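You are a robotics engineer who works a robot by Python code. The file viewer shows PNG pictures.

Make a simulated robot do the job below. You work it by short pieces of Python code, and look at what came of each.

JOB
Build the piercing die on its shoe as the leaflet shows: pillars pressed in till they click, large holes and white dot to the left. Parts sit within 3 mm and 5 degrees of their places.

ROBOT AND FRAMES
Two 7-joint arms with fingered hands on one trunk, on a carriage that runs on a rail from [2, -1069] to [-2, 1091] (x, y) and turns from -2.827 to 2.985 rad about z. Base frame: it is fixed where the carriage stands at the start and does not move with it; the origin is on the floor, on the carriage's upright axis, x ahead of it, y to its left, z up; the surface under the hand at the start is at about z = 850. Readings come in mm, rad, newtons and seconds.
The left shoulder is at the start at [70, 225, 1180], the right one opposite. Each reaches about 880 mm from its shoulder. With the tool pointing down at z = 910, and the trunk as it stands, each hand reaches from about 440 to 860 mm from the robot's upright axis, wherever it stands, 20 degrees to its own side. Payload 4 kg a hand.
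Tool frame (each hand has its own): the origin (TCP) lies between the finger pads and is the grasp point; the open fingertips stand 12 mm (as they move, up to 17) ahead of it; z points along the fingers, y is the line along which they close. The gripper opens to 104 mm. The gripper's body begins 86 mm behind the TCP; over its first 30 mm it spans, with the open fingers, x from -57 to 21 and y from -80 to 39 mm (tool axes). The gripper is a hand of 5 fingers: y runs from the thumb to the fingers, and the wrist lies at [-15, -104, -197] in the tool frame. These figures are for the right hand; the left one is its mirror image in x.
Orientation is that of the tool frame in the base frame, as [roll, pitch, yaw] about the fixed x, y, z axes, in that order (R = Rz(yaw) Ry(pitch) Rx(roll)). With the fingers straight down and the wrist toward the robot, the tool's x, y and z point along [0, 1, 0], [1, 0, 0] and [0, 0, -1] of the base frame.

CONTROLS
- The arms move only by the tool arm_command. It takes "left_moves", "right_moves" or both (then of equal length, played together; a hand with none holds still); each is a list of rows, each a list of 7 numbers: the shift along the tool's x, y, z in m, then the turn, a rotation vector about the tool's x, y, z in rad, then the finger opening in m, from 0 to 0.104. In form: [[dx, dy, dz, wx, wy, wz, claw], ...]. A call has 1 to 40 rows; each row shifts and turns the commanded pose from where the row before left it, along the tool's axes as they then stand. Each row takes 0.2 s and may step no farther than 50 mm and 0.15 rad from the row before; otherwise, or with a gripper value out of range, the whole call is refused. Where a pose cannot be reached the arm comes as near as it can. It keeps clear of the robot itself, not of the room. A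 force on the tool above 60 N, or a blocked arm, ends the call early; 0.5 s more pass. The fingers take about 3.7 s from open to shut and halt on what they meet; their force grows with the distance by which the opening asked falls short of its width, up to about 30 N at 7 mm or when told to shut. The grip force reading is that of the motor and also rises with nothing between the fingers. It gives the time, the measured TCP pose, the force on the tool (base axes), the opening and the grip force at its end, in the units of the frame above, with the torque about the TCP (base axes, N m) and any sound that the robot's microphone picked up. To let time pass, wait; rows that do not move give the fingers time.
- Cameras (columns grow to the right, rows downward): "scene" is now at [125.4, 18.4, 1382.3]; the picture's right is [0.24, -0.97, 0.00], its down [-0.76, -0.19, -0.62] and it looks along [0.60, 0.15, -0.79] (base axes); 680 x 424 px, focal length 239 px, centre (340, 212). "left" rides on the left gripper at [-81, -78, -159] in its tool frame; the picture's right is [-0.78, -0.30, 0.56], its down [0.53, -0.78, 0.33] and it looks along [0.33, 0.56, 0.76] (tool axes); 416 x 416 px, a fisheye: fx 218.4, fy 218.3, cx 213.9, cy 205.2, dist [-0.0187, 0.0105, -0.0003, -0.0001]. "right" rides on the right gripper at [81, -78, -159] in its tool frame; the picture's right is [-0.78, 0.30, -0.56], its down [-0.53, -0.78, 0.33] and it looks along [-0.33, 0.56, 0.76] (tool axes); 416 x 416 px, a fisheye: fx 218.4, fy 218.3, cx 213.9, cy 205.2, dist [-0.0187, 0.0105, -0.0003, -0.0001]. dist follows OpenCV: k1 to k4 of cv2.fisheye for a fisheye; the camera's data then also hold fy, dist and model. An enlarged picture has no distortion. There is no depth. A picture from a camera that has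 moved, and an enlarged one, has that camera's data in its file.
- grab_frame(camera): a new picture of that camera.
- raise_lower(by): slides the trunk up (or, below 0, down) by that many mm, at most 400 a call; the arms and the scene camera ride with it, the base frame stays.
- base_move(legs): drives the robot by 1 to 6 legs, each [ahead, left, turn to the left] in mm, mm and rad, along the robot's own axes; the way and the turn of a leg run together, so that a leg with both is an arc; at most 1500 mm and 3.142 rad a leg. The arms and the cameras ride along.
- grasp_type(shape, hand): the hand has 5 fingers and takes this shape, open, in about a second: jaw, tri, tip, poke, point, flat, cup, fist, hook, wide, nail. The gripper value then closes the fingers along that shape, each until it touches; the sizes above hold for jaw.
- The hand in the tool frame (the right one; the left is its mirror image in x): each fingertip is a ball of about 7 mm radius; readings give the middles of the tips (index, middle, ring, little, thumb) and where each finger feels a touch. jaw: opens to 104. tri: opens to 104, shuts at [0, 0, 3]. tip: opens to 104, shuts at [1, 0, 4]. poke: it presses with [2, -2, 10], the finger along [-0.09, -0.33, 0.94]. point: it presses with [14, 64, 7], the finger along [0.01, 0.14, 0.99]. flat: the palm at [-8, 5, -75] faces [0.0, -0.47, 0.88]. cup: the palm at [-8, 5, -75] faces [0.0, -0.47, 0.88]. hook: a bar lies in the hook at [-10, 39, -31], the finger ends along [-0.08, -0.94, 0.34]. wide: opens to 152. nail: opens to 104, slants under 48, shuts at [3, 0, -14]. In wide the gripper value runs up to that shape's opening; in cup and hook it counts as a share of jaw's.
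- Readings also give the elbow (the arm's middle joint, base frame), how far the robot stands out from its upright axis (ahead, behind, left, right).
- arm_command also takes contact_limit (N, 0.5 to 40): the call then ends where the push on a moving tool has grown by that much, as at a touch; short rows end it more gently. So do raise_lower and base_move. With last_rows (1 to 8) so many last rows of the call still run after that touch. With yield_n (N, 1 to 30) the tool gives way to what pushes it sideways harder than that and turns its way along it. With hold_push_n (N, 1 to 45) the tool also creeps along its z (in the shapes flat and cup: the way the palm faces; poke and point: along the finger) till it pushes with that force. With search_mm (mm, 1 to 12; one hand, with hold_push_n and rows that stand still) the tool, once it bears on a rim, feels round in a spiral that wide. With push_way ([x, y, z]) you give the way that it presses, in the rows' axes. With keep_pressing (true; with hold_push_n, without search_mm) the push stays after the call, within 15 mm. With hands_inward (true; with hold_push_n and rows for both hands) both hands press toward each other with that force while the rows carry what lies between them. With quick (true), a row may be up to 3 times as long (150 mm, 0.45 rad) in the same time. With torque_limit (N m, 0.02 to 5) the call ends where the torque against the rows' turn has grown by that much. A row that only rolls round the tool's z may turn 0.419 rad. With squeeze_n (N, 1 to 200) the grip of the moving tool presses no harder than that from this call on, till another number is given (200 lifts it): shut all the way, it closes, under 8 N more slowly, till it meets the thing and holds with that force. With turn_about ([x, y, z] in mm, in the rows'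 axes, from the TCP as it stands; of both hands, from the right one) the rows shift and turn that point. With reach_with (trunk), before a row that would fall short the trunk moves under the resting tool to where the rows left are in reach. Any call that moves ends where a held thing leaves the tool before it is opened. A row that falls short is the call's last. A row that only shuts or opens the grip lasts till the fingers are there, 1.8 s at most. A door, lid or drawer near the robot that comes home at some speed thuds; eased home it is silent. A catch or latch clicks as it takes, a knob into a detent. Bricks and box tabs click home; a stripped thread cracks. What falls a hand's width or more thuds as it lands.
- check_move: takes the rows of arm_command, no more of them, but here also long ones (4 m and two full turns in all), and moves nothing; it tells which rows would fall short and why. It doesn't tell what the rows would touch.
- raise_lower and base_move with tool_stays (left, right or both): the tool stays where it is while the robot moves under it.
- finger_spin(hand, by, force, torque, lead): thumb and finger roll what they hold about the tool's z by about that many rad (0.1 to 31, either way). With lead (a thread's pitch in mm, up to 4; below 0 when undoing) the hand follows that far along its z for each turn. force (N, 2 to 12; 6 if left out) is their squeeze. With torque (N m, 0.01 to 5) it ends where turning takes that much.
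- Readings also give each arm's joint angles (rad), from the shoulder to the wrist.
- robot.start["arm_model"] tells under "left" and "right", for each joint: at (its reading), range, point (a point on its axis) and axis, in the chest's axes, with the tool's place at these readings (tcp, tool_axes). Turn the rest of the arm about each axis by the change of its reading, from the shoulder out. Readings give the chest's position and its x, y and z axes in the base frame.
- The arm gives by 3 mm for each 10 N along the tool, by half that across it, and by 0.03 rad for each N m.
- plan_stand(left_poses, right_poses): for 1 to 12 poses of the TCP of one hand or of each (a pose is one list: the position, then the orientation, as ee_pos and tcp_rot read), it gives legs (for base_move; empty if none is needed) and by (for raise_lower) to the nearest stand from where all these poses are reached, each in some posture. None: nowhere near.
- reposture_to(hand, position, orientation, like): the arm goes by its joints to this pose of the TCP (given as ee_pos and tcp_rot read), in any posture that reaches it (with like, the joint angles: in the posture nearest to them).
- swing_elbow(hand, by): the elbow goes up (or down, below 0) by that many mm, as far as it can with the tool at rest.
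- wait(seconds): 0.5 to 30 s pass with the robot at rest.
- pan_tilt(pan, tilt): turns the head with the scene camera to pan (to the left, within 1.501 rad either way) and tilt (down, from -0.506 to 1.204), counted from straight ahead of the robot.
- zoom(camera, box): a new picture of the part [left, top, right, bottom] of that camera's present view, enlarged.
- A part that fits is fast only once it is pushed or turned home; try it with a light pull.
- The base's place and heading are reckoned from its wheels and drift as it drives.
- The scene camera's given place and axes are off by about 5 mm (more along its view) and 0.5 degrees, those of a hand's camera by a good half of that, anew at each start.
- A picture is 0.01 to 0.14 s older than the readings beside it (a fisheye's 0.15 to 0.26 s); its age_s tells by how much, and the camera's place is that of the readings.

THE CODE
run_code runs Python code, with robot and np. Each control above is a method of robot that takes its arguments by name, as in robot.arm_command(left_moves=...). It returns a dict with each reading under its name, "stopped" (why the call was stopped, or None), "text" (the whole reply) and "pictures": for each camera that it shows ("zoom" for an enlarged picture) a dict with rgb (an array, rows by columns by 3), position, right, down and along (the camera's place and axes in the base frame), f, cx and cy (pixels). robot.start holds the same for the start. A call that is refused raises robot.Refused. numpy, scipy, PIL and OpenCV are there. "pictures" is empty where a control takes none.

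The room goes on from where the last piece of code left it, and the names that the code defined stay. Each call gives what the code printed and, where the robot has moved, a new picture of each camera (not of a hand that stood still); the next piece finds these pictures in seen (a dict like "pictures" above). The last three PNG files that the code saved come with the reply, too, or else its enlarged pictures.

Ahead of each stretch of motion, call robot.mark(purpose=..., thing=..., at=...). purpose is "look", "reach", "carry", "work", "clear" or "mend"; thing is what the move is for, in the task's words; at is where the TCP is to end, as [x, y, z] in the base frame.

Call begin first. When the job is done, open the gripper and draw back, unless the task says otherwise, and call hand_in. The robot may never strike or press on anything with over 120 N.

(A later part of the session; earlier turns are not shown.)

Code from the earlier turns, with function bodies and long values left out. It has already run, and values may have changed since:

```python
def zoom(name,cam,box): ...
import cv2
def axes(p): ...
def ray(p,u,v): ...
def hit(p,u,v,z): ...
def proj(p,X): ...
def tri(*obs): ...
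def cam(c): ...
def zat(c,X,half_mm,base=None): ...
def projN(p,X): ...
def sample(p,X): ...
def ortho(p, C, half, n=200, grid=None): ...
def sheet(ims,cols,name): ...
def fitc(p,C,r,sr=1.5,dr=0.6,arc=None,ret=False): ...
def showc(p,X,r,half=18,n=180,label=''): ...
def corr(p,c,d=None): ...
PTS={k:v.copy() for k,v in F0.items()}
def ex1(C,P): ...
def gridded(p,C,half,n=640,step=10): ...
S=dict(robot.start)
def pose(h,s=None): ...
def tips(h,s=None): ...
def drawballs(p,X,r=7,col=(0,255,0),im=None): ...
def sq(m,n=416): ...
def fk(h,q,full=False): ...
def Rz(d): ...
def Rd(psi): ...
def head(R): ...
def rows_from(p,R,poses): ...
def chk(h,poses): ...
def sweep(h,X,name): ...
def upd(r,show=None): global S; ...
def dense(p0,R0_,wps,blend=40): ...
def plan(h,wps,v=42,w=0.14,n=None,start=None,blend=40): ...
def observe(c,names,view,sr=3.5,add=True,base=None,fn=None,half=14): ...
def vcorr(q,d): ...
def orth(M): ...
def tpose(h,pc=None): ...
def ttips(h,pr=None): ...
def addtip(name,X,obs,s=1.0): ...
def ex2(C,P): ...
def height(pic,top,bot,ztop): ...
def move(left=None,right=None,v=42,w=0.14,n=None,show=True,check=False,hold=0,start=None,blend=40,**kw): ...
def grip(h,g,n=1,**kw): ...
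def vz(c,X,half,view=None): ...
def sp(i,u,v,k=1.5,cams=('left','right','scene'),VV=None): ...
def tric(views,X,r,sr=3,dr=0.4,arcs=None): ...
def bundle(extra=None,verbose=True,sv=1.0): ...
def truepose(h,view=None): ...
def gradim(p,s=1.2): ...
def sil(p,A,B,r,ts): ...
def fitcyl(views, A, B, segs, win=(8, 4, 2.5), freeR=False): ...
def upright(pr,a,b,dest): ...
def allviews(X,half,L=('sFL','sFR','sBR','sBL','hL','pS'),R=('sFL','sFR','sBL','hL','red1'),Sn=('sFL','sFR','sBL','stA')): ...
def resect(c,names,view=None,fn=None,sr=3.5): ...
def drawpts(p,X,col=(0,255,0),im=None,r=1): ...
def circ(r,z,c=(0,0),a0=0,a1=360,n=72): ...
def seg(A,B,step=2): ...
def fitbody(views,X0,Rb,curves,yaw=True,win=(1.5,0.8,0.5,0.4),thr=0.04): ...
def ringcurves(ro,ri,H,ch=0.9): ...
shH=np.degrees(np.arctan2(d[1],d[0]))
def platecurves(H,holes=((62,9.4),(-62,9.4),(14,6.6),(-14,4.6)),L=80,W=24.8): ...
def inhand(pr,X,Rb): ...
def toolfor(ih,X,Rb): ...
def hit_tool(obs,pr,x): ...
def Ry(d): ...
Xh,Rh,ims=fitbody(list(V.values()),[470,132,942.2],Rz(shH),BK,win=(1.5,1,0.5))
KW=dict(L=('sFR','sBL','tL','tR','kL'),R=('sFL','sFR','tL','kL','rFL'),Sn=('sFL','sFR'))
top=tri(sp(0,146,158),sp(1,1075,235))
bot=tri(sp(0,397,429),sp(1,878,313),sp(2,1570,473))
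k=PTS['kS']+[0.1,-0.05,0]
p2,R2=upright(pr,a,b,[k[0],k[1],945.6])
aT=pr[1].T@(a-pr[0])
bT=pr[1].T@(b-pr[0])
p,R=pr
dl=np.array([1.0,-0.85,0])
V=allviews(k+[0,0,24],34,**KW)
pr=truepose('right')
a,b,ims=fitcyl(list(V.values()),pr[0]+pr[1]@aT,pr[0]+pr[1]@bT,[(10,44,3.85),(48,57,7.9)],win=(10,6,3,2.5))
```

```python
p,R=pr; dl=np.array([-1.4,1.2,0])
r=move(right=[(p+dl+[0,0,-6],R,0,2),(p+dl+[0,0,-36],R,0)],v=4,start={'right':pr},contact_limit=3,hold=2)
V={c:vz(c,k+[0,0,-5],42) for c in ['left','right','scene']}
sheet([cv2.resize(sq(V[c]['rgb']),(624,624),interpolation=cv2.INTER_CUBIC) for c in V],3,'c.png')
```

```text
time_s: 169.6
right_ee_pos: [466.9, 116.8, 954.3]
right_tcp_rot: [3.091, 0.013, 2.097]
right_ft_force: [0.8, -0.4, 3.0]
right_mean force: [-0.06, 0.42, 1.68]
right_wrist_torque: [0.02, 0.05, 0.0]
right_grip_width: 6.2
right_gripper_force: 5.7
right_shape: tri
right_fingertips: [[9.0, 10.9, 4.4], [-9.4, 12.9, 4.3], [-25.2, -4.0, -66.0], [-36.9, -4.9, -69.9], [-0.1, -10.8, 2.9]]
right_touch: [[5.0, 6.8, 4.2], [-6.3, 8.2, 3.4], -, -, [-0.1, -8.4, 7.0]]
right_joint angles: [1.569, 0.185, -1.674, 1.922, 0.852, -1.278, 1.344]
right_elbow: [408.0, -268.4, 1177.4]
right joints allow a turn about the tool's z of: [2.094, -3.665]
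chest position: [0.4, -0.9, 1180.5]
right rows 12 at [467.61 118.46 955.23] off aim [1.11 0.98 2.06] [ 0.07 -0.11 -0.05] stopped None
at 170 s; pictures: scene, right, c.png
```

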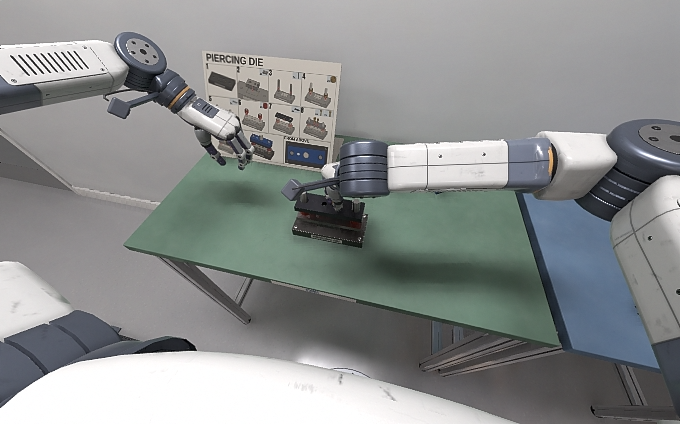

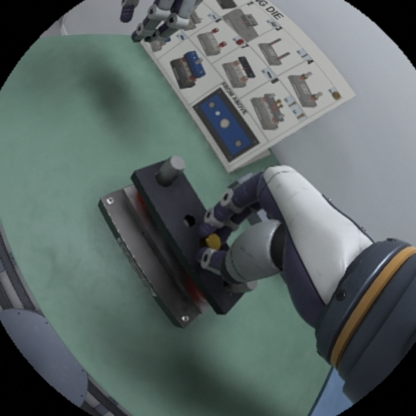

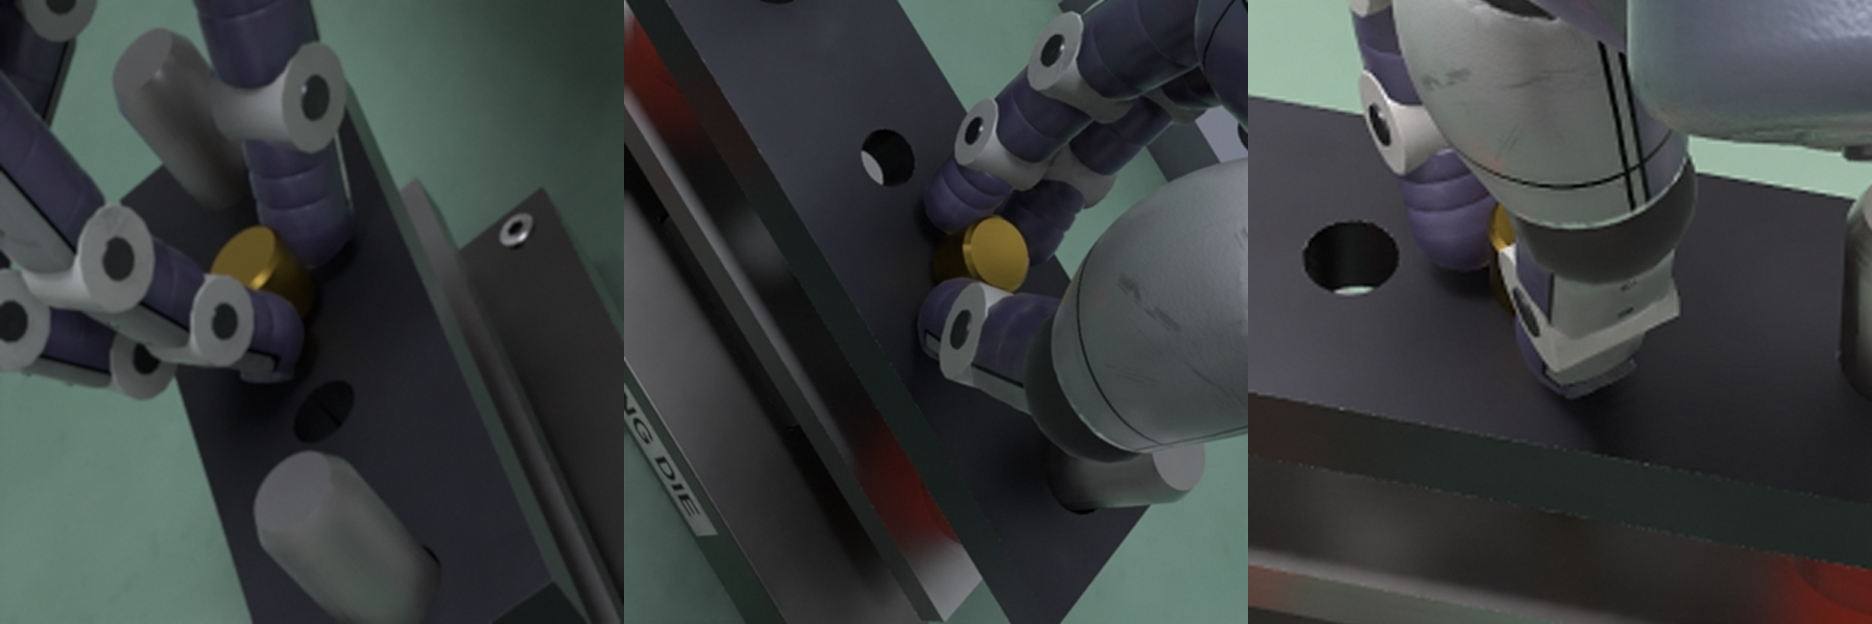

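```python
robot.mark(purpose='clear',thing='small punch',at=[467,118,1005])
r=grip('right',26); assert S['right_grip_width']>22
resect('right',['sFL','sFR','tL','kL']); pr=truepose('right'); p,R=pr
Rg=Rd(30); g=PTS['pL']-1.6*Rg[:,1]; g[2]=908.3
Rw=[(p+[0,0,58],R,38,22),(g+[0,0,100],Rg,38,45),(g+[0,0,20],Rg,38)]
robot.mark(purpose='reach',thing='large punch',at=g.tolist())
move(right=Rw,v=34,start={'right':pr},check=True)
r=move(right=Rw,v=34,start={'right':pr},hold=3)
resect('right',['rFL','rFR','rBR','pL','dot'],fn='b.png'); pr=truepose('right'); print(pr[0],'punch in tool',pr[1].T@(PTS['pL']-pr[0]))
V=allviews(k+[0,0,5],28,L=('sFR','sBL','tL','tR','kL'),R=None,Sn=('sFL','sFR'))
t=tric(list(V.values()),k+[0,0,12],7); print('small punch top',t)
sheet([sq(V[c]['rgb']) for c in V],2,'c.png')
```

```text
time_s: 171.0
right_ee_pos: [467.0, 116.6, 953.8]
right_tcp_rot: [3.092, 0.014, 2.098]
right_ft_force: [0.2, 0.5, 1.2]
right_mean force: [0.5, 0.16, 2.28]
right_wrist_torque: [-0.02, 0.02, 0.04]
right_grip_width: 30.6
right_gripper_force: 0.1
right_shape: tri
right_fingertips: [[8.0, 20.1, 3.9], [-8.5, 19.8, 4.2], [-25.2, -6.9, -58.1], [-36.4, -8.5, -62.7], [0.2, -23.4, 1.8]]
right_touch: [-, -, -, -, [-0.5, -27.0, 10.8]]
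right_joint angles: [1.569, 0.185, -1.674, 1.922, 0.853, -1.278, 1.344]
right_elbow: [408.0, -268.4, 1177.4]
right joints allow a turn about the tool's z of: [2.094, -3.665]
chest position: [0.5, -0.9, 1180.5]
at [467.75 118.2  954.71] 30.15
right sFL [1.83 0.82]; right sFR [1.63 0.63]; right tL [1.84 0.74]; right kL [1.72 0.74]; 
right view offset [-1.47 -0.74 -0.16] [-0.02  0.04  0.04] res [0.05 0.03 0.03 0.07] dropped []
14 rows: ['every row is in reach']
time_s: 174.5
right_ee_pos: [703.5, 10.5, 929.5]
right_tcp_rot: [3.133, 0.002, 2.092]
right_ft_force: [-0.1, 0.1, 0.0]
right_mean force: [-0.05, -0.12, -0.25]
right_wrist_torque: [0.01, 0.02, 0.04]
right_grip_width: 39.4
right_gripper_force: 0.2
right_shape: tri
right_fingertips: [[7.8, 25.9, 4.5], [-9.2, 25.7, 4.3], [-25.0, -7.3, -55.7], [-37.3, -7.8, -61.9], [-0.5, -27.3, 3.4]]
right_joint angles: [1.487, 0.253, -1.597, 1.14, 1.232, -0.894, 0.476]
right_elbow: [404.8, -292.6, 1151.3]
right joints allow a turn about the tool's z of: [1.571, -0.873]
chest position: [0.6, -0.9, 1180.6]
right rows 14 at [704.93  11.4  929.94] off aim [1.56 1.36 1.64] [ 0.21 -0.4  -0.15] stopped None
right rFL [1.48 1.43]; right rFR [1.37 1.43]; right rBR [1.33 1.45]; right pL [1.56 1.43]; right dot [1.25 1.6 ]; 
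right view offset [-1.48 -1.27  0.  ] [-0.05 -0.01  0.02] res [0.04 0.04 0.04 0.14 0.05] dropped []
[703.48  10.04 929.98] punch in tool [ 0.09  1.35 20.47]
left sFR [ 1.97 -0.77]; left sBL [ 1.8  -0.56]; left tL [ 1.71 -0.92]; left tR [ 1.88 -1.24]; left kL [ 1.84 -0.94]; 
left view offset [-0.86  0.37 -0.6 ] [-0.02  0.07 -0.09] res [0.07 0.04 0.01 0.04 0.04] dropped []
scene sFL [0.02 0.02]; scene sFR [-0.09  0.04]; 
scene view offset [ 0.01 -0.02  0.03] [-0. -0.  0.] res [0.04 0.04] dropped []
small punch top (array([470.64, 118.31, 953.53]), array([0.43, 0.43]), np.float64(7.041666666666667))
at 175 s; pictures: scene, right, b.png, c.png
```

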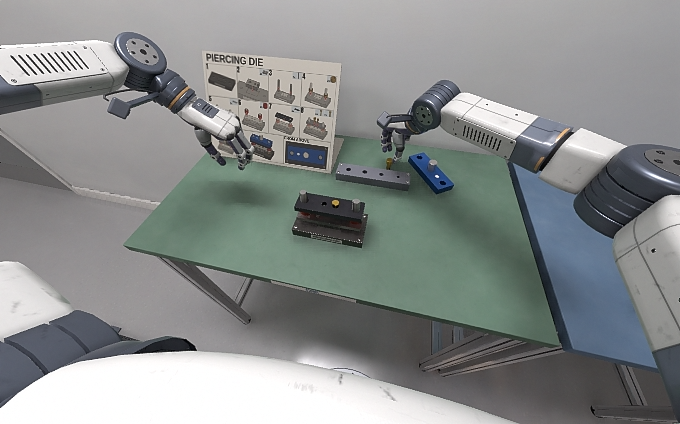

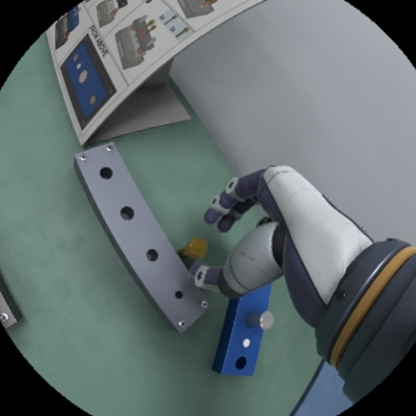

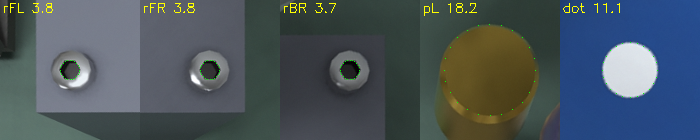

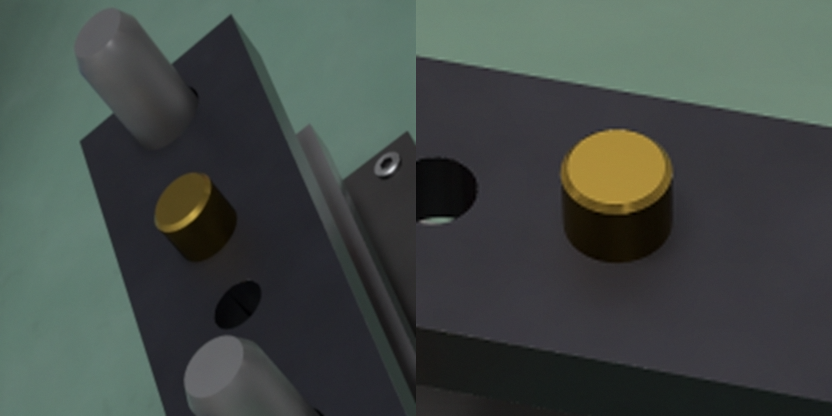

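```python
r=move(right=[(g,Rg,33)],v=8,start={'right':pr},hold=3)
resect('right',['rFL','rFR','pL','dot']); pr=truepose('right'); e=pr[1].T@(PTS['pL']-pr[0]); print(pr[0],'punch in tool',e)
dx=0.8*e[0] if abs(e[0])>0.8 else 0; dy=0.8*(e[1]-1.5) if abs(e[1]-1.5)>0.8 else 0
assert abs(dx)<3 and abs(dy)<3 and -3.5<e[2]<0.5
r=upd(robot.arm_command(right_moves=[[dx/1000,dy/1000,0,0,0,0,0.0]]+[[0,0,0,0,0,0,0.0]]*(5 if dx or dy else 0),squeeze_n=7),'right')
for i in range(3):
    if S['right_gripper_force']<4.5: r=grip('right',0,n=2)
sheet([sq(vz(c,g-[0,0,14],36,'cur'+c)['rgb']) for c in ['left','right','scene']],3,'c.png')
```

```text
time_s: 176.4
right_ee_pos: [703.6, 8.2, 906.3]
right_tcp_rot: [-3.139, 0.0, 2.093]
right_ft_force: [-0.5, 0.1, 0.6]
right_mean force: [-0.44, 0.42, -0.17]
right_wrist_torque: [-0.03, -0.02, -0.01]
right_grip_width: 34.3
right_gripper_force: 0.0
right_shape: tri
right_fingertips: [[9.5, 25.2, 4.0], [-9.1, 23.8, 4.6], [-25.2, -6.8, -54.7], [-37.3, -7.8, -61.9], [-0.3, -24.4, 3.1]]
right_joint angles: [1.449, 0.244, -1.602, 1.114, 1.215, -0.869, 0.469]
right_elbow: [402.5, -289.8, 1143.0]
right joints allow a turn about the tool's z of: [1.571, -0.873]
chest position: [0.6, -0.9, 1180.6]
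right rows 6 at [704.37  10.49 906.83] off aim [ 1.01  0.45 -1.47] [ 0.02  0.08 -0.2 ] stopped None
right rFL [1.13 1.05]; right rFR [0.85 0.89]; right pL [0.91 0.93]; right dot [0.72 0.87]; 
right view offset [-0.91 -0.98 -0.09] [-0.02  0.    0.07] res [0.03 0.04 0.05 0.02] dropped []
[703.49   9.59 906.75] punch in tool [ 0.46  1.72 -2.78]
time_s: 178.4
right_ee_pos: [703.6, 8.2, 906.5]
right_tcp_rot: [-3.139, 0.0, 2.093]
right_ft_force: [0.7, 0.0, 0.7]
right_mean force: [0.04, 0.09, 0.11]
right_wrist_torque: [-0.02, 0.0, 0.0]
right_grip_width: 12.7
right_gripper_force: 5.9
right_shape: tri
right_fingertips: [[8.2, 12.4, 4.0], [-8.6, 10.9, 3.9], [-26.0, -7.0, -61.0], [-36.5, -8.5, -65.7], [0.3, -16.6, 2.6]]
right_touch: [[6.3, 9.3, 3.4], [-5.0, 7.0, 4.2], -, -, [0.7, -9.6, 3.4]]
right_joint angles: [1.45, 0.244, -1.602, 1.114, 1.215, -0.869, 0.468]
right_elbow: [402.5, -289.8, 1143.0]
right joints allow a turn about the tool's z of: [1.571, -0.873]
chest position: [0.6, -0.9, 1180.6]
at 178 s; pictures: scene, right, c.png
```

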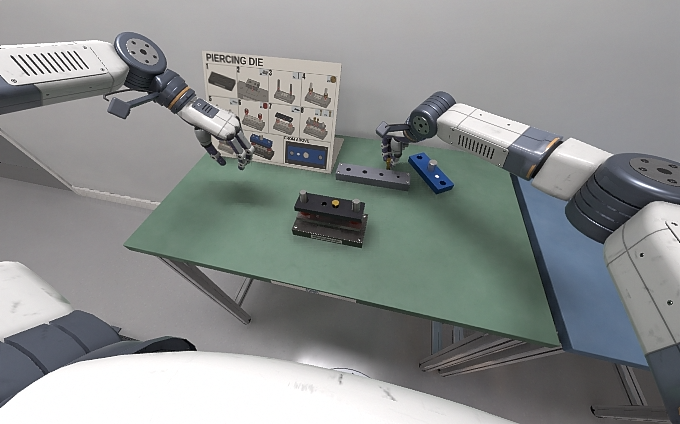

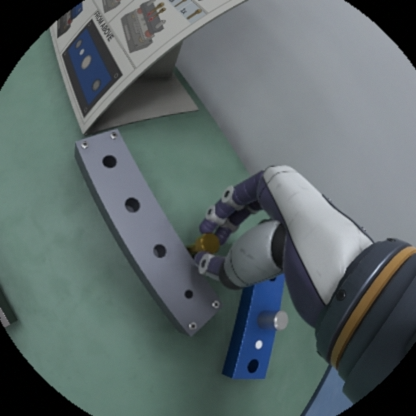

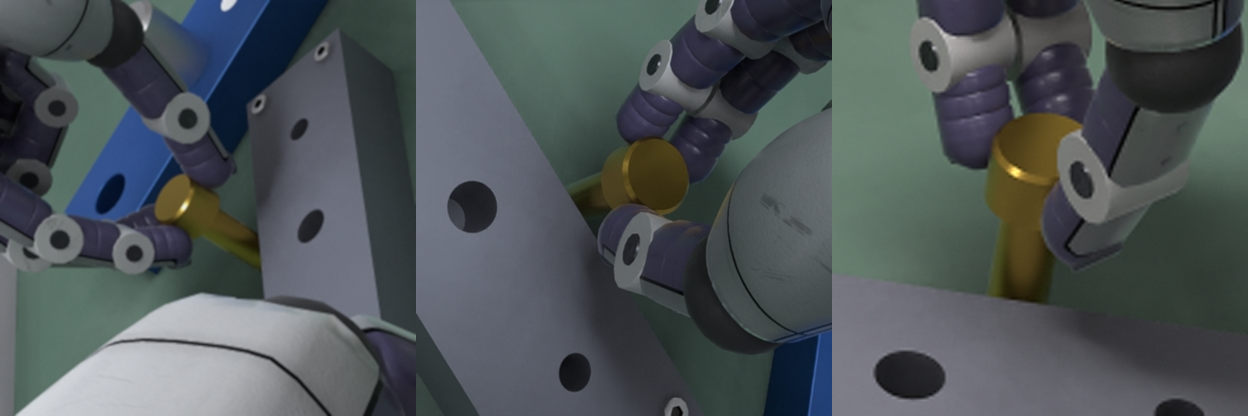

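```python
p,R=pr; k=PTS['kL']+[0.1,-0.05,0]; PTS['uS']=PTS['kS']+[0,0,11.9]
Rw=[(p+[5,0,122],R,0,55),(k+[0,0,85],Rg,0,20),(k+[0,0,63],Rg,0)]
robot.mark(purpose='carry',thing='large punch',at=[k[0],k[1],954])
r=move(right=Rw,v=32,start={'right':pr},hold=3)
KW=dict(L=('sFR','sBL','tL','kL','rFR'),R=('sFL','sFR','tL','tR'),Sn=('sFL','sFR'))
V=allviews(k+[0,0,30],34,**KW)
pr=truepose('right'); print(pr[0])
sheet([cv2.resize(sq(V[c]['rgb']),(624,624),interpolation=cv2.INTER_CUBIC) for c in V],3,'c.png')
```

```text
time_s: 182.1
right_ee_pos: [469.6, 144.7, 1004.8]
right_tcp_rot: [3.141, 0.003, 2.101]
right_ft_force: [0.4, 0.3, -1.1]
right_mean force: [0.02, 0.1, -0.82]
right_wrist_torque: [0.0, -0.01, 0.0]
right_grip_width: 12.3
right_gripper_force: 7.0
right_shape: tri
right_fingertips: [[8.8, 12.9, 4.1], [-8.6, 11.2, 4.8], [-25.0, -4.8, -64.7], [-37.5, -4.8, -70.4], [0.0, -14.7, 3.2]]
right_touch: [[5.8, 8.1, 4.0], [-5.4, 7.2, 4.1], -, -, [0.8, -10.2, 3.3]]
right_joint angles: [1.686, 0.101, -1.613, 1.806, 1.061, -1.29, 1.278]
right_elbow: [410.8, -241.9, 1217.9]
right joints allow a turn about the tool's z of: [1.571, -2.618]
chest position: [0.2, -0.1, 1179.9]
right rows 15 at [ 469.65  145.18 1005.34] off aim [-0.16 -0.47 -0.04] [-0.08 -0.05  0.37] stopped None
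left sFR [ 2.16 -0.71]; left sBL [ 1.95 -0.56]; left tL [ 1.95 -0.92]; left kL [ 1.99 -0.79]; left rFR [ 2.94 -1.26]; 
left view offset [-1.04  0.34 -0.39] [-0.    0.09 -0.09] res [0.07 0.08 0.08 0.03 0.04] dropped []
right sFL [ 1.26 -0.69]; right sFR [ 1.22 -0.54]; right tL [ 1.12 -0.71]; right tR [ 1.13 -0.47]; 
right view offset [-1.26  0.61  0.34] [0.01 0.01 0.01] res [0.02 0.02 0.03 0.03] dropped []
scene sFL [0.04 0.02]; scene sFR [0.02 0.02]; 
scene view offset [-0.01 -0.01 -0.  ] [-0.  0.  0.] res [0.01 0.01] dropped []
[ 468.36  145.83 1005.65]
at 182 s; pictures: scene, right, c.png
```

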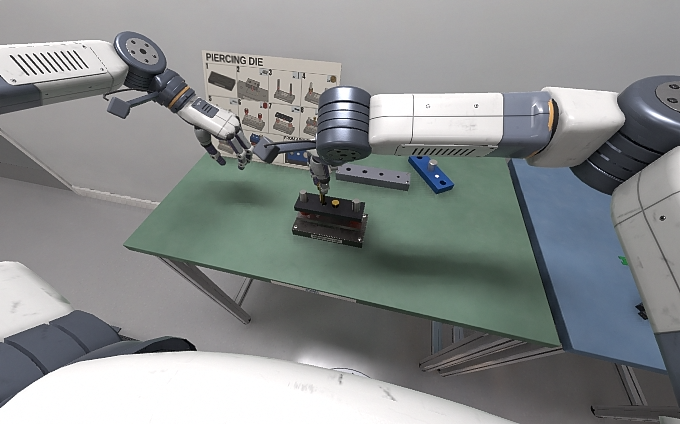

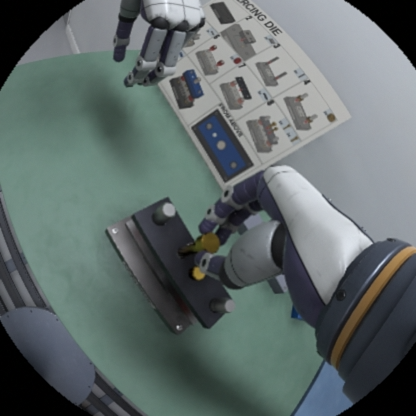

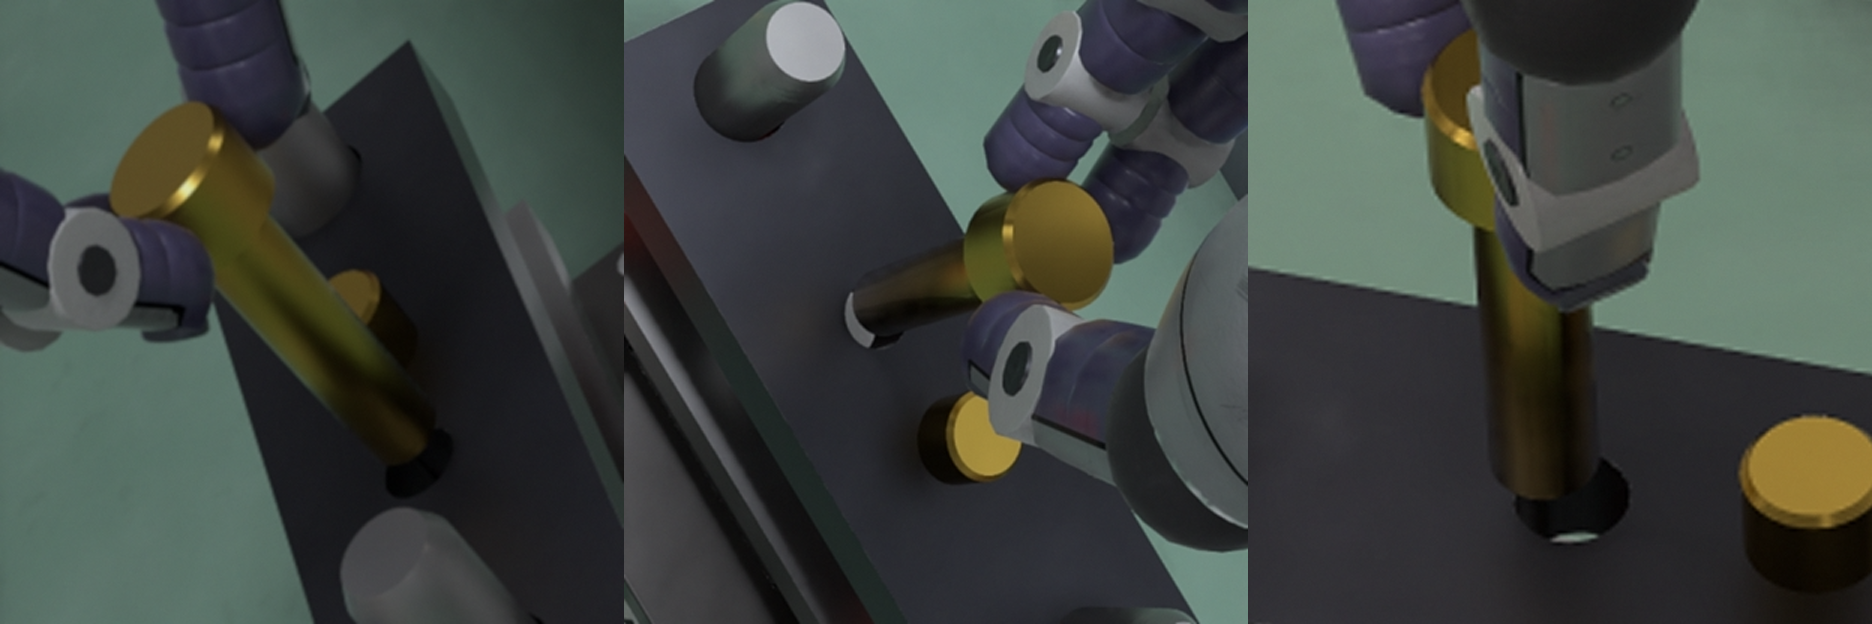

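```python
top=tri(sp(0,162,157),sp(1,1063,243)); bot=tri(sp(0,404,436),sp(1,877,303),sp(2,1544,474)); print(top,bot)
SEG=[(3,44,5.85),(48,57,9.9)]
a,b,ims=fitcyl(list(V.values()),[bot[0][0],bot[0][1],top[0][2]-59.4],top[0],SEG,win=(10,6,3,2.5))
print('off hole',a-k, 'in tool',pr[1].T@(a-pr[0]),pr[1].T@(b-pr[0]))
print('small top',tric([V['right'],V['scene']],PTS['uS'],7,sr=1.5), fitc(V['scene'],PTS['uS'],7,sr=1.5))
sheet([cv2.resize(sq(m),(624,624),interpolation=cv2.INTER_CUBIC) for m in ims],3,'c.png')
```

```text
(array([ 468.41,  146.97, 1008.18]), array([0.01, 0.01])) (array([467.65, 147.95, 949.19]), array([0.79, 0.35, 0.61]))
lower [468.19 148.   948.78] upper [ 468.84  146.91 1008.18] tilt deg (x,y) [ 0.63 -1.05] radii [np.float64(5.85), np.float64(9.9)] inliers 152 / 195
off hole [-1.62  2.35  6.41] in tool [ 2.04  0.95 56.87] [ 0.68  0.97 -2.53]
small top (array([470.14, 118.1 , 954.74]), array([0., 0.]), np.float64(7.020833333333333)) (array([470.54, 118.19, 954.29]), np.float64(7.020833333333333))
at 182 s; pictures: c.png
```

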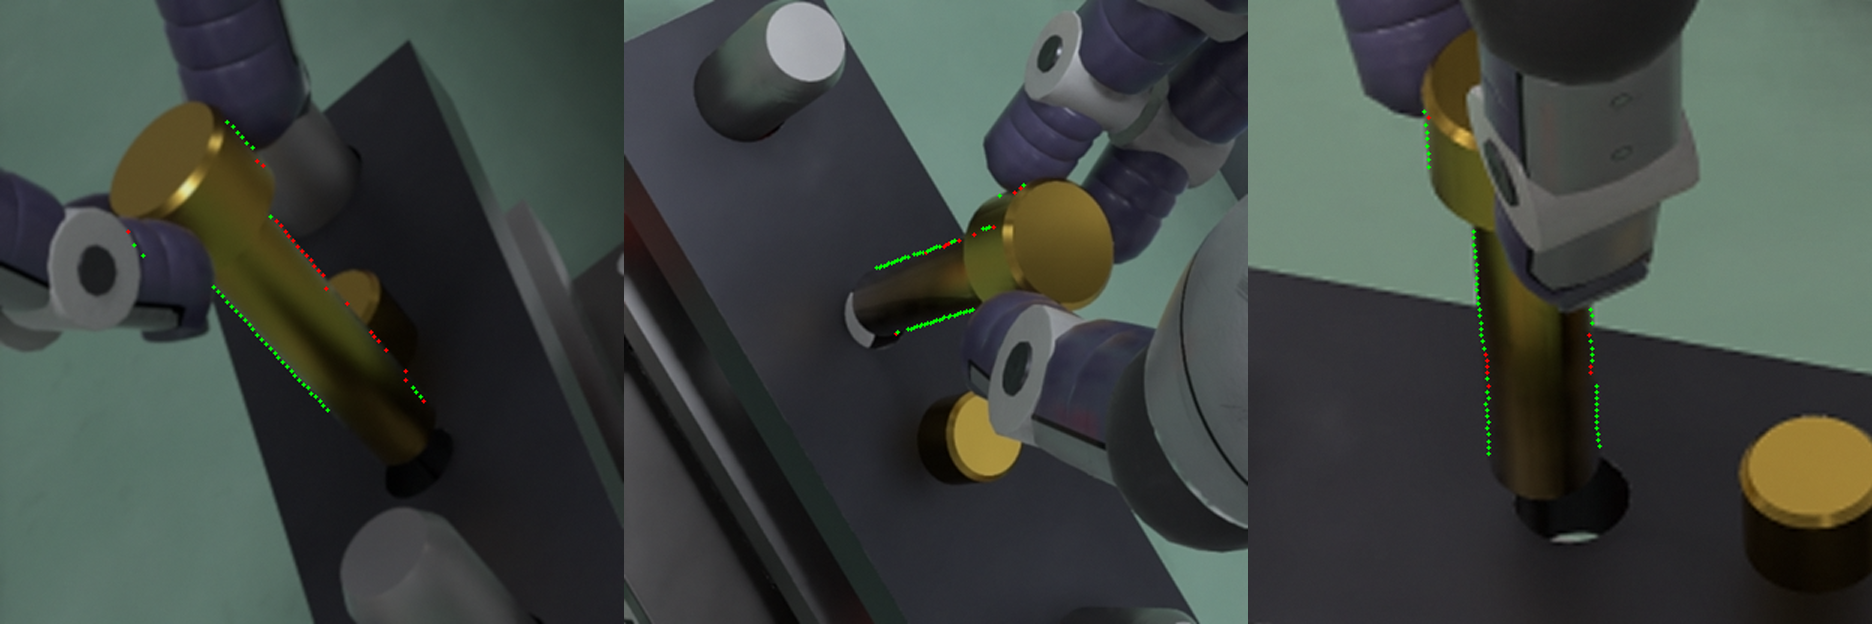

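```python
kk=fitc(V['scene'],k,6.3,arc=(130,300),dr=0.1)[0]; kl=fitc(V['left'],k,6.3,arc=(20,190),dr=0.1)[0]; print(k,kk,kl); k=(k+kk+kl)/3
aT=pr[1].T@(a-pr[0]); bT=pr[1].T@(b-pr[0])
p2,R2=upright(pr,a,b,[k[0],k[1],945.2])
r=move(right=[(p2,R2,0)],v=2.5,w=0.02,start={'right':pr},hold=3)
KW=dict(L=('sFR','sBL','tL','rFR'),R=('sFL','sFR','tL','tR'),Sn=('sFL','sFR'))
V=allviews(k+[0,0,28],34,**KW)
pr=truepose('right'); print('true',pr[0],'aim',p2)
a,b,ims=fitcyl(list(V.values()),pr[0]+pr[1]@aT,pr[0]+pr[1]@bT,SEG,win=(10,6,3,2.5))
print('off hole',a-k, 'in tool',pr[1].T@(a-pr[0]),pr[1].T@(b-pr[0]))
sheet([cv2.resize(sq(m),(624,624),interpolation=cv2.INTER_CUBIC) for m in ims],3,'b.png')
dl=0.75*(k-a); dl[2]=0
if np.linalg.norm(dl)<1.6:
    p,R=pr
    r=move(right=[(p+dl+[0,0,-0.7],R,0,0.4),(p+dl+[0,0,-11],R,0)],v=2,start={'right':pr},contact_limit=2.5,hold=2)
    V=allviews(k+[0,0,24],34,**KW)
    pr=truepose('right'); print('true',pr[0])
    a,b,ims=fitcyl(list(V.values()),pr[0]+pr[1]@aT,pr[0]+pr[1]@bT,[(10,44,5.85),(48,57,9.9)],win=(10,6,3,2.5))
    print('off hole',a-k, b-k)
    sheet([cv2.resize(sq(m),(624,624),interpolation=cv2.INTER_CUBIC) for m in ims],3,'c.png')
```

```text
[469.81 145.65 942.38] [469.56 145.7  942.38] [469.79 145.37 942.38]
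time_s: 183.8
right_ee_pos: [470.9, 143.8, 1002.7]
right_tcp_rot: [3.14, 0.024, 2.099]
right_ft_force: [-0.4, -0.3, -0.5]
right_mean force: [0.05, -0.15, -0.52]
right_wrist_torque: [0.02, 0.02, -0.01]
right_grip_width: 10.7
right_gripper_force: 6.8
right_shape: tri
right_fingertips: [[8.8, 12.9, 4.1], [-7.8, 11.0, 3.6], [-25.1, -3.5, -65.7], [-37.5, -4.8, -70.4], [-0.4, -16.2, 3.0]]
right_touch: [[5.6, 8.0, 3.9], [-6.4, 6.9, 4.9], -, -, [1.2, -9.7, 2.7]]
right_joint angles: [1.688, 0.094, -1.623, 1.806, 1.049, -1.299, 1.278]
right_elbow: [407.8, -236.4, 1219.2]
right joints allow a turn about the tool's z of: [1.571, -2.618]
chest position: [0.0, -0.1, 1179.9]
right rows 5 at [ 471.13  145.25 1002.81] off aim [1.87 0.8  0.71] [ 0.11 -0.14 -0.03] stopped None
left sFR [ 1.82 -0.84]; left sBL [ 1.69 -0.64]; left tL [ 1.63 -1.05]; left rFR [ 2.79 -1.52]; 
left view offset [-0.6   0.28 -0.61] [-0.01  0.1  -0.09] res [0.07 0.06 0.05 0.04] dropped []
right sFL [1.54 1.29]; right sFR [1.52 0.73]; right tL [1.8 1.2]; right tR [1.78 0.64]; 
right view offset [-1.16 -1.07 -0.89] [-0.02  0.03 -0.  ] res [0.02 0.03 0.01 0.02] dropped []
scene sFL [0.08 0.02]; scene sFR [0.06 0.02]; 
scene view offset [-0.03 -0.01 -0.01] [-0.  0.  0.] res [0.01 0.01] dropped []
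true [ 469.9   144.13 1001.89] aim [ 469.26  144.45 1002.1 ]
lower [471.23 144.7  944.99] upper [ 469.76  145.1  1004.4 ] tilt deg (x,y) [-1.42  0.39] radii [np.float64(5.85), np.float64(9.9)] inliers 147 / 215
off hole [ 1.51 -0.88  2.61] in tool [ 1.09  1.28 56.89] [ 0.85  0.37 -2.53]
time_s: 186.2
right_ee_pos: [469.6, 145.1, 991.4]
right_tcp_rot: [3.14, 0.024, 2.099]
right_ft_force: [0.2, 0.2, -1.4]
right_mean force: [0.26, 0.02, -0.51]
right_wrist_torque: [0.01, -0.02, -0.01]
right_grip_width: 11.4
right_gripper_force: 7.0
right_shape: tri
right_fingertips: [[8.8, 12.9, 4.1], [-7.8, 11.0, 3.6], [-25.1, -3.5, -65.7], [-37.5, -4.8, -70.4], [-0.4, -16.2, 3.0]]
right_touch: [[5.9, 8.3, 3.2], [-6.8, 6.9, 3.6], -, -, [0.9, -9.8, 2.9]]
right_joint angles: [1.669, 0.093, -1.637, 1.808, 1.025, -1.292, 1.288]
right_elbow: [410.6, -234.6, 1208.9]
right joints allow a turn about the tool's z of: [1.571, -2.618]
chest position: [0.1, -0.1, 1179.9]
right rows 9 at [470.39 145.09 991.48] off aim [1.63 0.3  0.59] [ 0.04 -0.02 -0.02] stopped None
left sFR [ 1.91 -0.81]; left sBL [ 1.76 -0.58]; left tL [ 1.67 -1.01]; left rFR [ 2.85 -1.5 ]; 
left view offset [-0.66  0.25 -0.57] [-0.01  0.11 -0.09] res [0.07 0.06 0.05 0.03] dropped []
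right sFL [1.24 0.66]; right sFR [1.18 0.54]; right tL [1.22 0.58]; right tR [1.2  0.49]; 
right view offset [-1.   -0.53 -0.13] [-0.02  0.03  0.01] res [0.03 0.01 0.02 0.01] dropped []
scene sFL [0.04 0.02]; scene sFR [0.   0.02]; 
scene view offset [-0.01 -0.01 -0.  ] [-0.  0.  0.] res [0.02 0.02] dropped []
true [469.3  144.52 991.29]
lower [470.25 145.11 934.4 ] upper [469.25 145.58 993.81] tilt deg (x,y) [-0.96  0.45] radii [np.float64(5.85), np.float64(9.9)] inliers 122 / 160
off hole [ 0.53 -0.47 -7.98] [-0.46  0.   51.43]
at 186 s; pictures: scene, right, b.png, c.png
```

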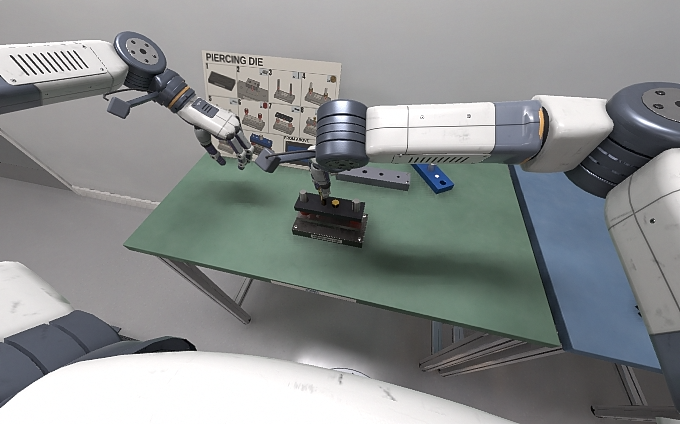

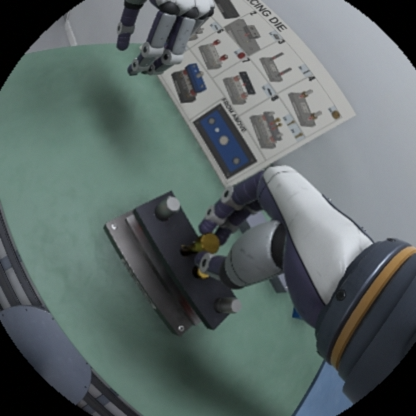

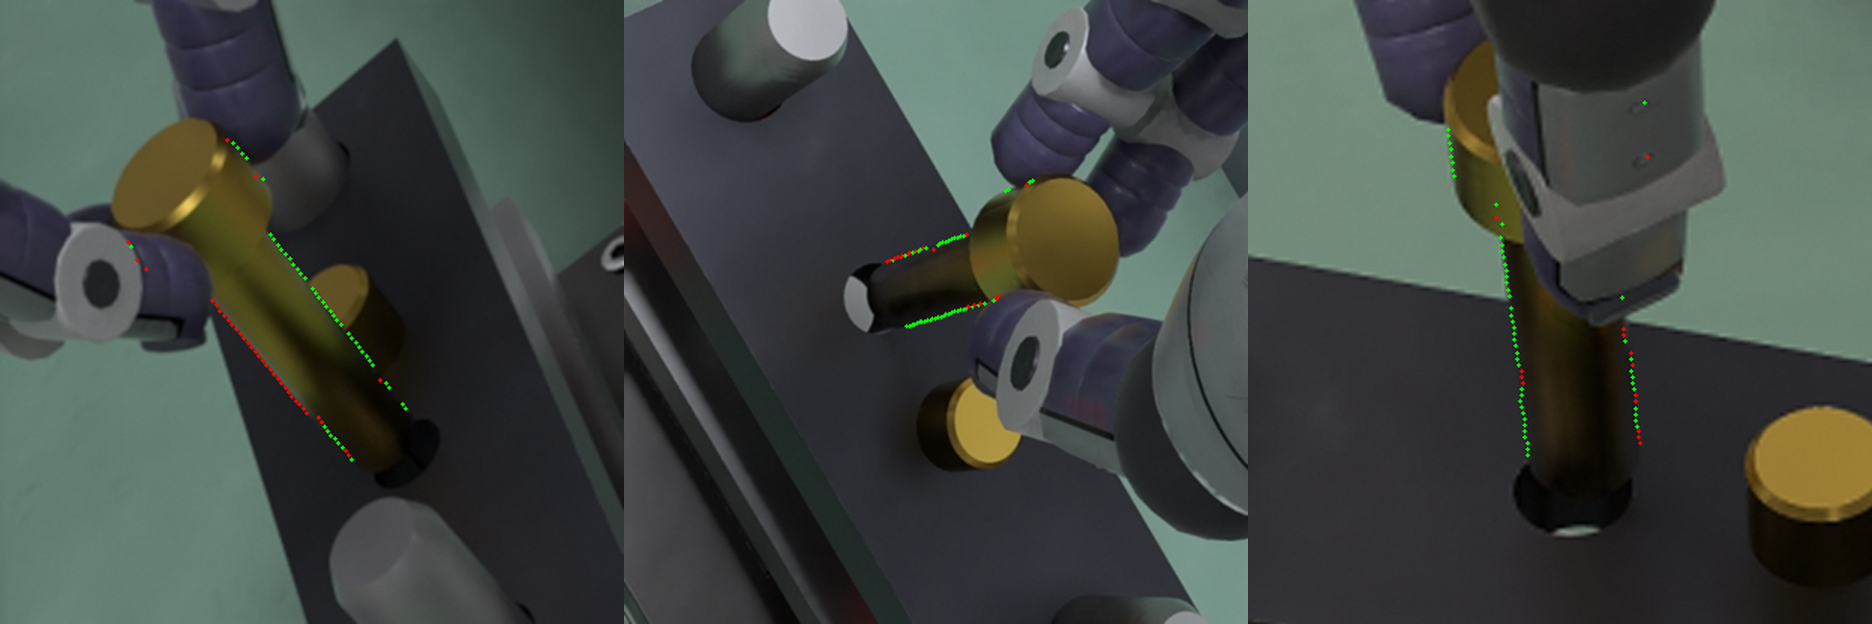

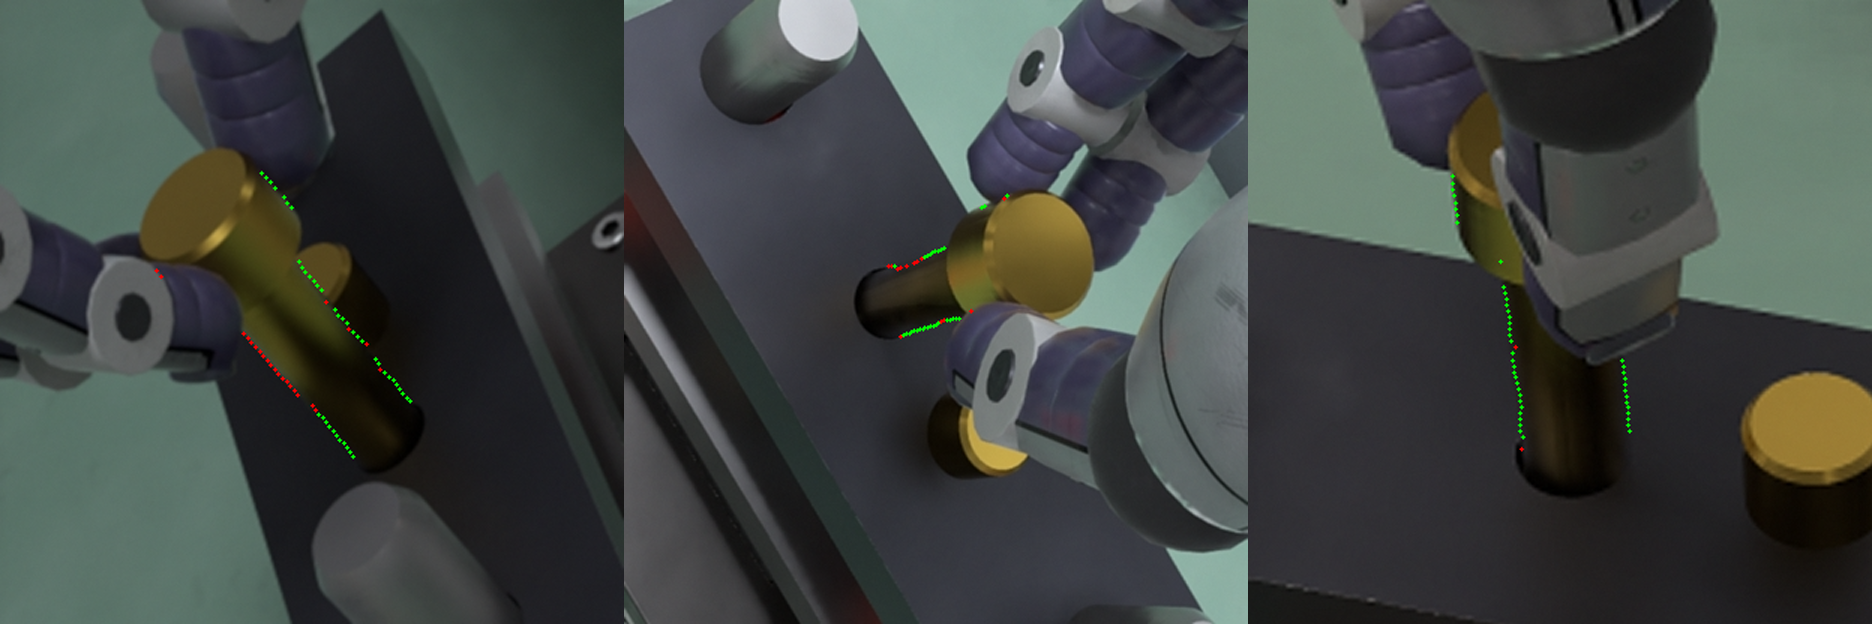

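```python
p,R=pr; e=p+[0.2,0,0]; e[2]=954.8
r=move(right=[(e,R,0)],v=4.5,start={'right':pr},contact_limit=3,hold=2)
sheet([sq(vz(c,k+[0,0,0],42)['rgb']) for c in ['left','right','scene']],3,'c.png')
blC=(PTS['blA']+PTS['blB'])/2; d=PTS['blA']-PTS['blB']; blH=np.degrees(np.arctan2(d[1],d[0]))%360; print(blC,blH,PTS['shank'],blH-shH)
for psi in (66,72,78,84):
    gb=PTS['shank']-[0,0,14]; ps2=psi-(blH-shH)
    Rw=[(e+[0,0,55],R,40,20),(gb+[0,0,110],Rd(psi),40,40),(gb,Rd(psi),40,1),(gb+[0,0,60],Rd(psi),0,30),([600,0,1045],Rd(psi-60),0,50),([470,132,1040],Rd(ps2),0,15),([470,132,980],Rd(ps2),0)]
    print(psi,ps2); PL=move(right=Rw,v=70,w=0.22,check=True)
```

```text
time_s: 189.0
right_ee_pos: [469.9, 144.7, 955.1]
right_tcp_rot: [3.14, 0.024, 2.099]
right_ft_force: [0.6, -0.9, -1.3]
right_mean force: [0.31, 0.0, -0.49]
right_wrist_torque: [0.06, -0.02, 0.01]
right_grip_width: 11.4
right_gripper_force: 7.3
right_shape: tri
right_fingertips: [[8.8, 12.9, 4.1], [-7.8, 11.0, 3.6], [-25.1, -3.5, -65.7], [-37.5, -4.8, -70.4], [-0.4, -16.2, 3.0]]
right_touch: [[5.9, 8.1, 4.5], [-5.8, 7.2, 3.9], -, -, [0.8, -10.0, 2.9]]
right_joint angles: [1.62, 0.086, -1.702, 1.805, 0.949, -1.251, 1.328]
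right_elbow: [409.6, -233.2, 1197.4]
right joints allow a turn about the tool's z of: [1.571, -2.618]
chest position: [0.1, -0.1, 1180.3]
right rows 11 at [469.54 144.81 953.82] off aim [ 0.04  0.29 -0.98] [ 0.07  0.08 -0.06] stopped None
[ 732.58 -117.12  872.18] 214.1627348820301 [ 732.67 -117.13  902.55] 123.97563072987421
66 -57.97563072987421
22 rows: ['every row is in reach']
72 -51.97563072987421
22 rows: ['every row is in reach']
78 -45.97563072987421
22 rows: ['every row is in reach']
84 -39.97563072987421
22 rows: ['right hand would fall short: row 8, 9 (row 8: the arm is stretched; short by 15.0 mm and 0.0 rad; another posture of the arm reaches the last pose; with reach_with the robot looks for a place from which the rows are in reach)']
at 189 s; pictures: scene, right, c.png
```

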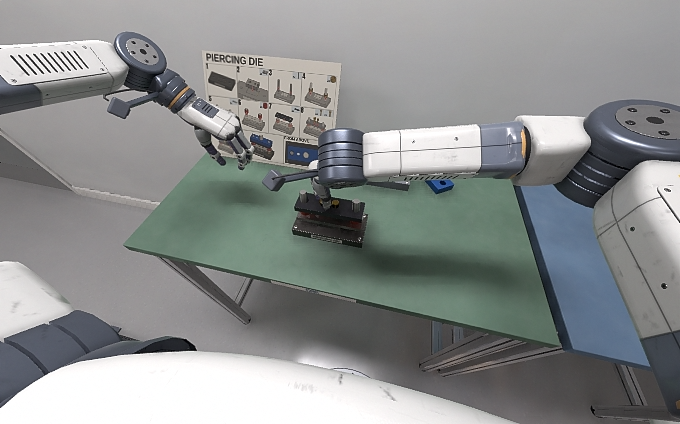

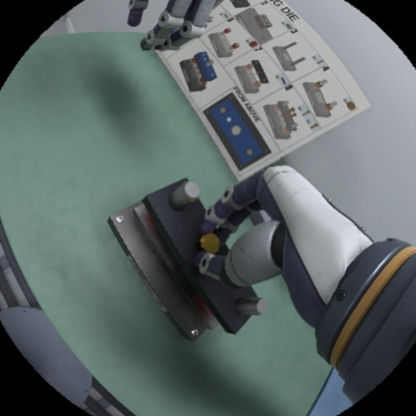

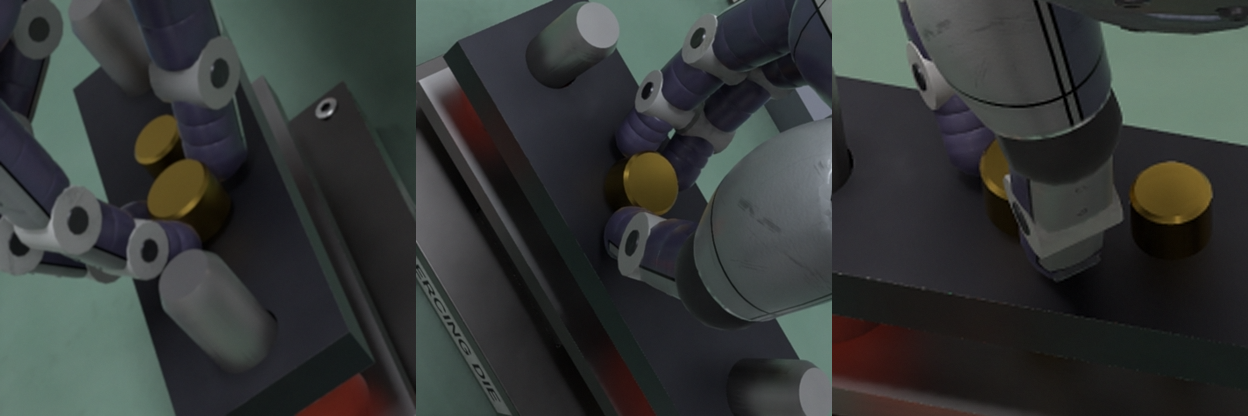

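```python
robot.mark(purpose='clear',thing='large punch',at=[470,145,1005])
r=grip('right',28); assert S['right_grip_width']>24
resect('right',['sFL','sFR','tL','tR']); pr=truepose('right'); p,R=pr
Rg=Rd(70); g=PTS['shank']-1.0*Rg[:,1]; g[2]=888.5
Rw=[(p+[0,0,58],R,42,22),(g+[0,0,115],Rg,42,55),(g,Rg,42)]
robot.mark(purpose='reach',thing='blue top plate',at=g.tolist())
move(right=Rw,v=36,start={'right':pr},check=True)
r=move(right=Rw,v=36,start={'right':pr},hold=3)
resect('right',['rFL','rFR','rBR','blA','dot'],fn='b.png',sr=5); pr=truepose('right'); e=pr[1].T@(PTS['shank']-pr[0]); print(pr[0],'shank in tool',e)
V=allviews(Xh+[0,0,5],34,L=('sFR','sBL','tL','tR'),R=None,Sn=('sFL','sFR'))
print('large punch top',tric(list(V.values()),PTS['kL']+[0,0,12],9),'small',tric(list(V.values()),PTS['kS']+[0,0,12],7))
sheet([sq(V[c]['rgb']) for c in V]+[sq(drawballs(vz(c,g,36,'cur'+c),ttips('right',pr))) for c in ['right','scene']],4,'c.png')
```

```text
time_s: 190.4
right_ee_pos: [469.8, 144.8, 955.1]
right_tcp_rot: [3.14, 0.024, 2.099]
right_ft_force: [-0.3, -0.1, -0.2]
right_mean force: [-0.06, -0.13, -0.28]
right_wrist_torque: [0.0, -0.03, -0.01]
right_grip_width: 28.3
right_gripper_force: 0.1
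right_shape: tri
right_fingertips: [[8.4, 21.1, 3.8], [-7.8, 20.6, 4.6], [-25.2, -6.6, -57.7], [-36.8, -8.4, -62.6], [-0.6, -22.3, 2.7]]
right_joint angles: [1.62, 0.086, -1.702, 1.805, 0.949, -1.251, 1.328]
right_elbow: [409.6, -233.2, 1197.4]
right joints allow a turn about the tool's z of: [1.571, -2.618]
chest position: [0.0, -0.1, 1180.4]
at [469.49 144.9  953.86] 30.28
right sFL [0.29 0.29]; right sFR [0.06 0.89]; right tL [-0.02  0.11]; right tR [-0.27  0.99]; 
right view offset [-0.66 -0.17  0.75] [-0.07 -0.04  0.05] res [0.02 0.03 0.05 0.03] dropped []
18 rows: ['every row is in reach']
time_s: 194.7
right_ee_pos: [732.7, -118.8, 889.0]
right_tcp_rot: [-3.138, -0.001, 2.788]
right_ft_force: [0.3, 0.4, 0.8]
right_mean force: [0.0, 0.29, 0.14]
right_wrist_torque: [0.02, 0.0, -0.02]
right_grip_width: 41.4
right_gripper_force: 0.1
right_shape: tri
right_fingertips: [[8.0, 27.9, 4.1], [-7.5, 28.3, 4.5], [-24.4, -6.5, -56.2], [-36.0, -7.3, -62.1], [0.7, -29.1, 2.8]]
right_joint angles: [1.356, 0.246, -1.306, 0.532, 1.847, -1.152, -1.091]
right_elbow: [399.8, -289.8, 1116.4]
right joints allow a turn about the tool's z of: [2.443, 0.0]
chest position: [0.1, 0.5, 1182.2]
right rows 18 at [ 732.4  -119.46  888.83] off aim [ 0.08 -1.39  0.33] [-0.11  0.1  -0.25] stopped None
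right rFL [0.81 1.11]; right rFR [0.59 0.77]; right rBR [0.71 0.75]; right blA [0.48 0.54]; right dot [0.67 0.54]; 
right view offset [-0.37 -0.59 -0.36] [0.01 0.02 0.06] res [0.01 0.01 0.04 0.07 0.04] dropped []
[ 731.94 -119.91  888.45] shank in tool [  0.29   2.83 -14.1 ]
left sFR [ 1.82 -0.81]; left sBL [ 1.69 -0.56]; left tL [ 1.57 -0.97]; left tR [ 1.74 -1.24]; 
left view offset [-0.71  0.36 -0.63] [-0.03  0.08 -0.09] res [0.05 0.02 0.03 0.03] dropped []
scene sFL [0.02 0.02]; scene sFR [-0.13  0.  ]; 
scene view offset [ 0.03 -0.    0.01] [-0. -0.  0.] res [0.05 0.06] dropped []
large punch top (array([469.2 , 145.78, 954.62]), array([0.01, 0.01]), np.float64(9.020833333333334)) small (array([470.54, 118.3 , 953.53]), array([0.45, 0.45]), np.float64(7.041666666666667))
at 195 s; pictures: scene, right, b.png, c.png
```

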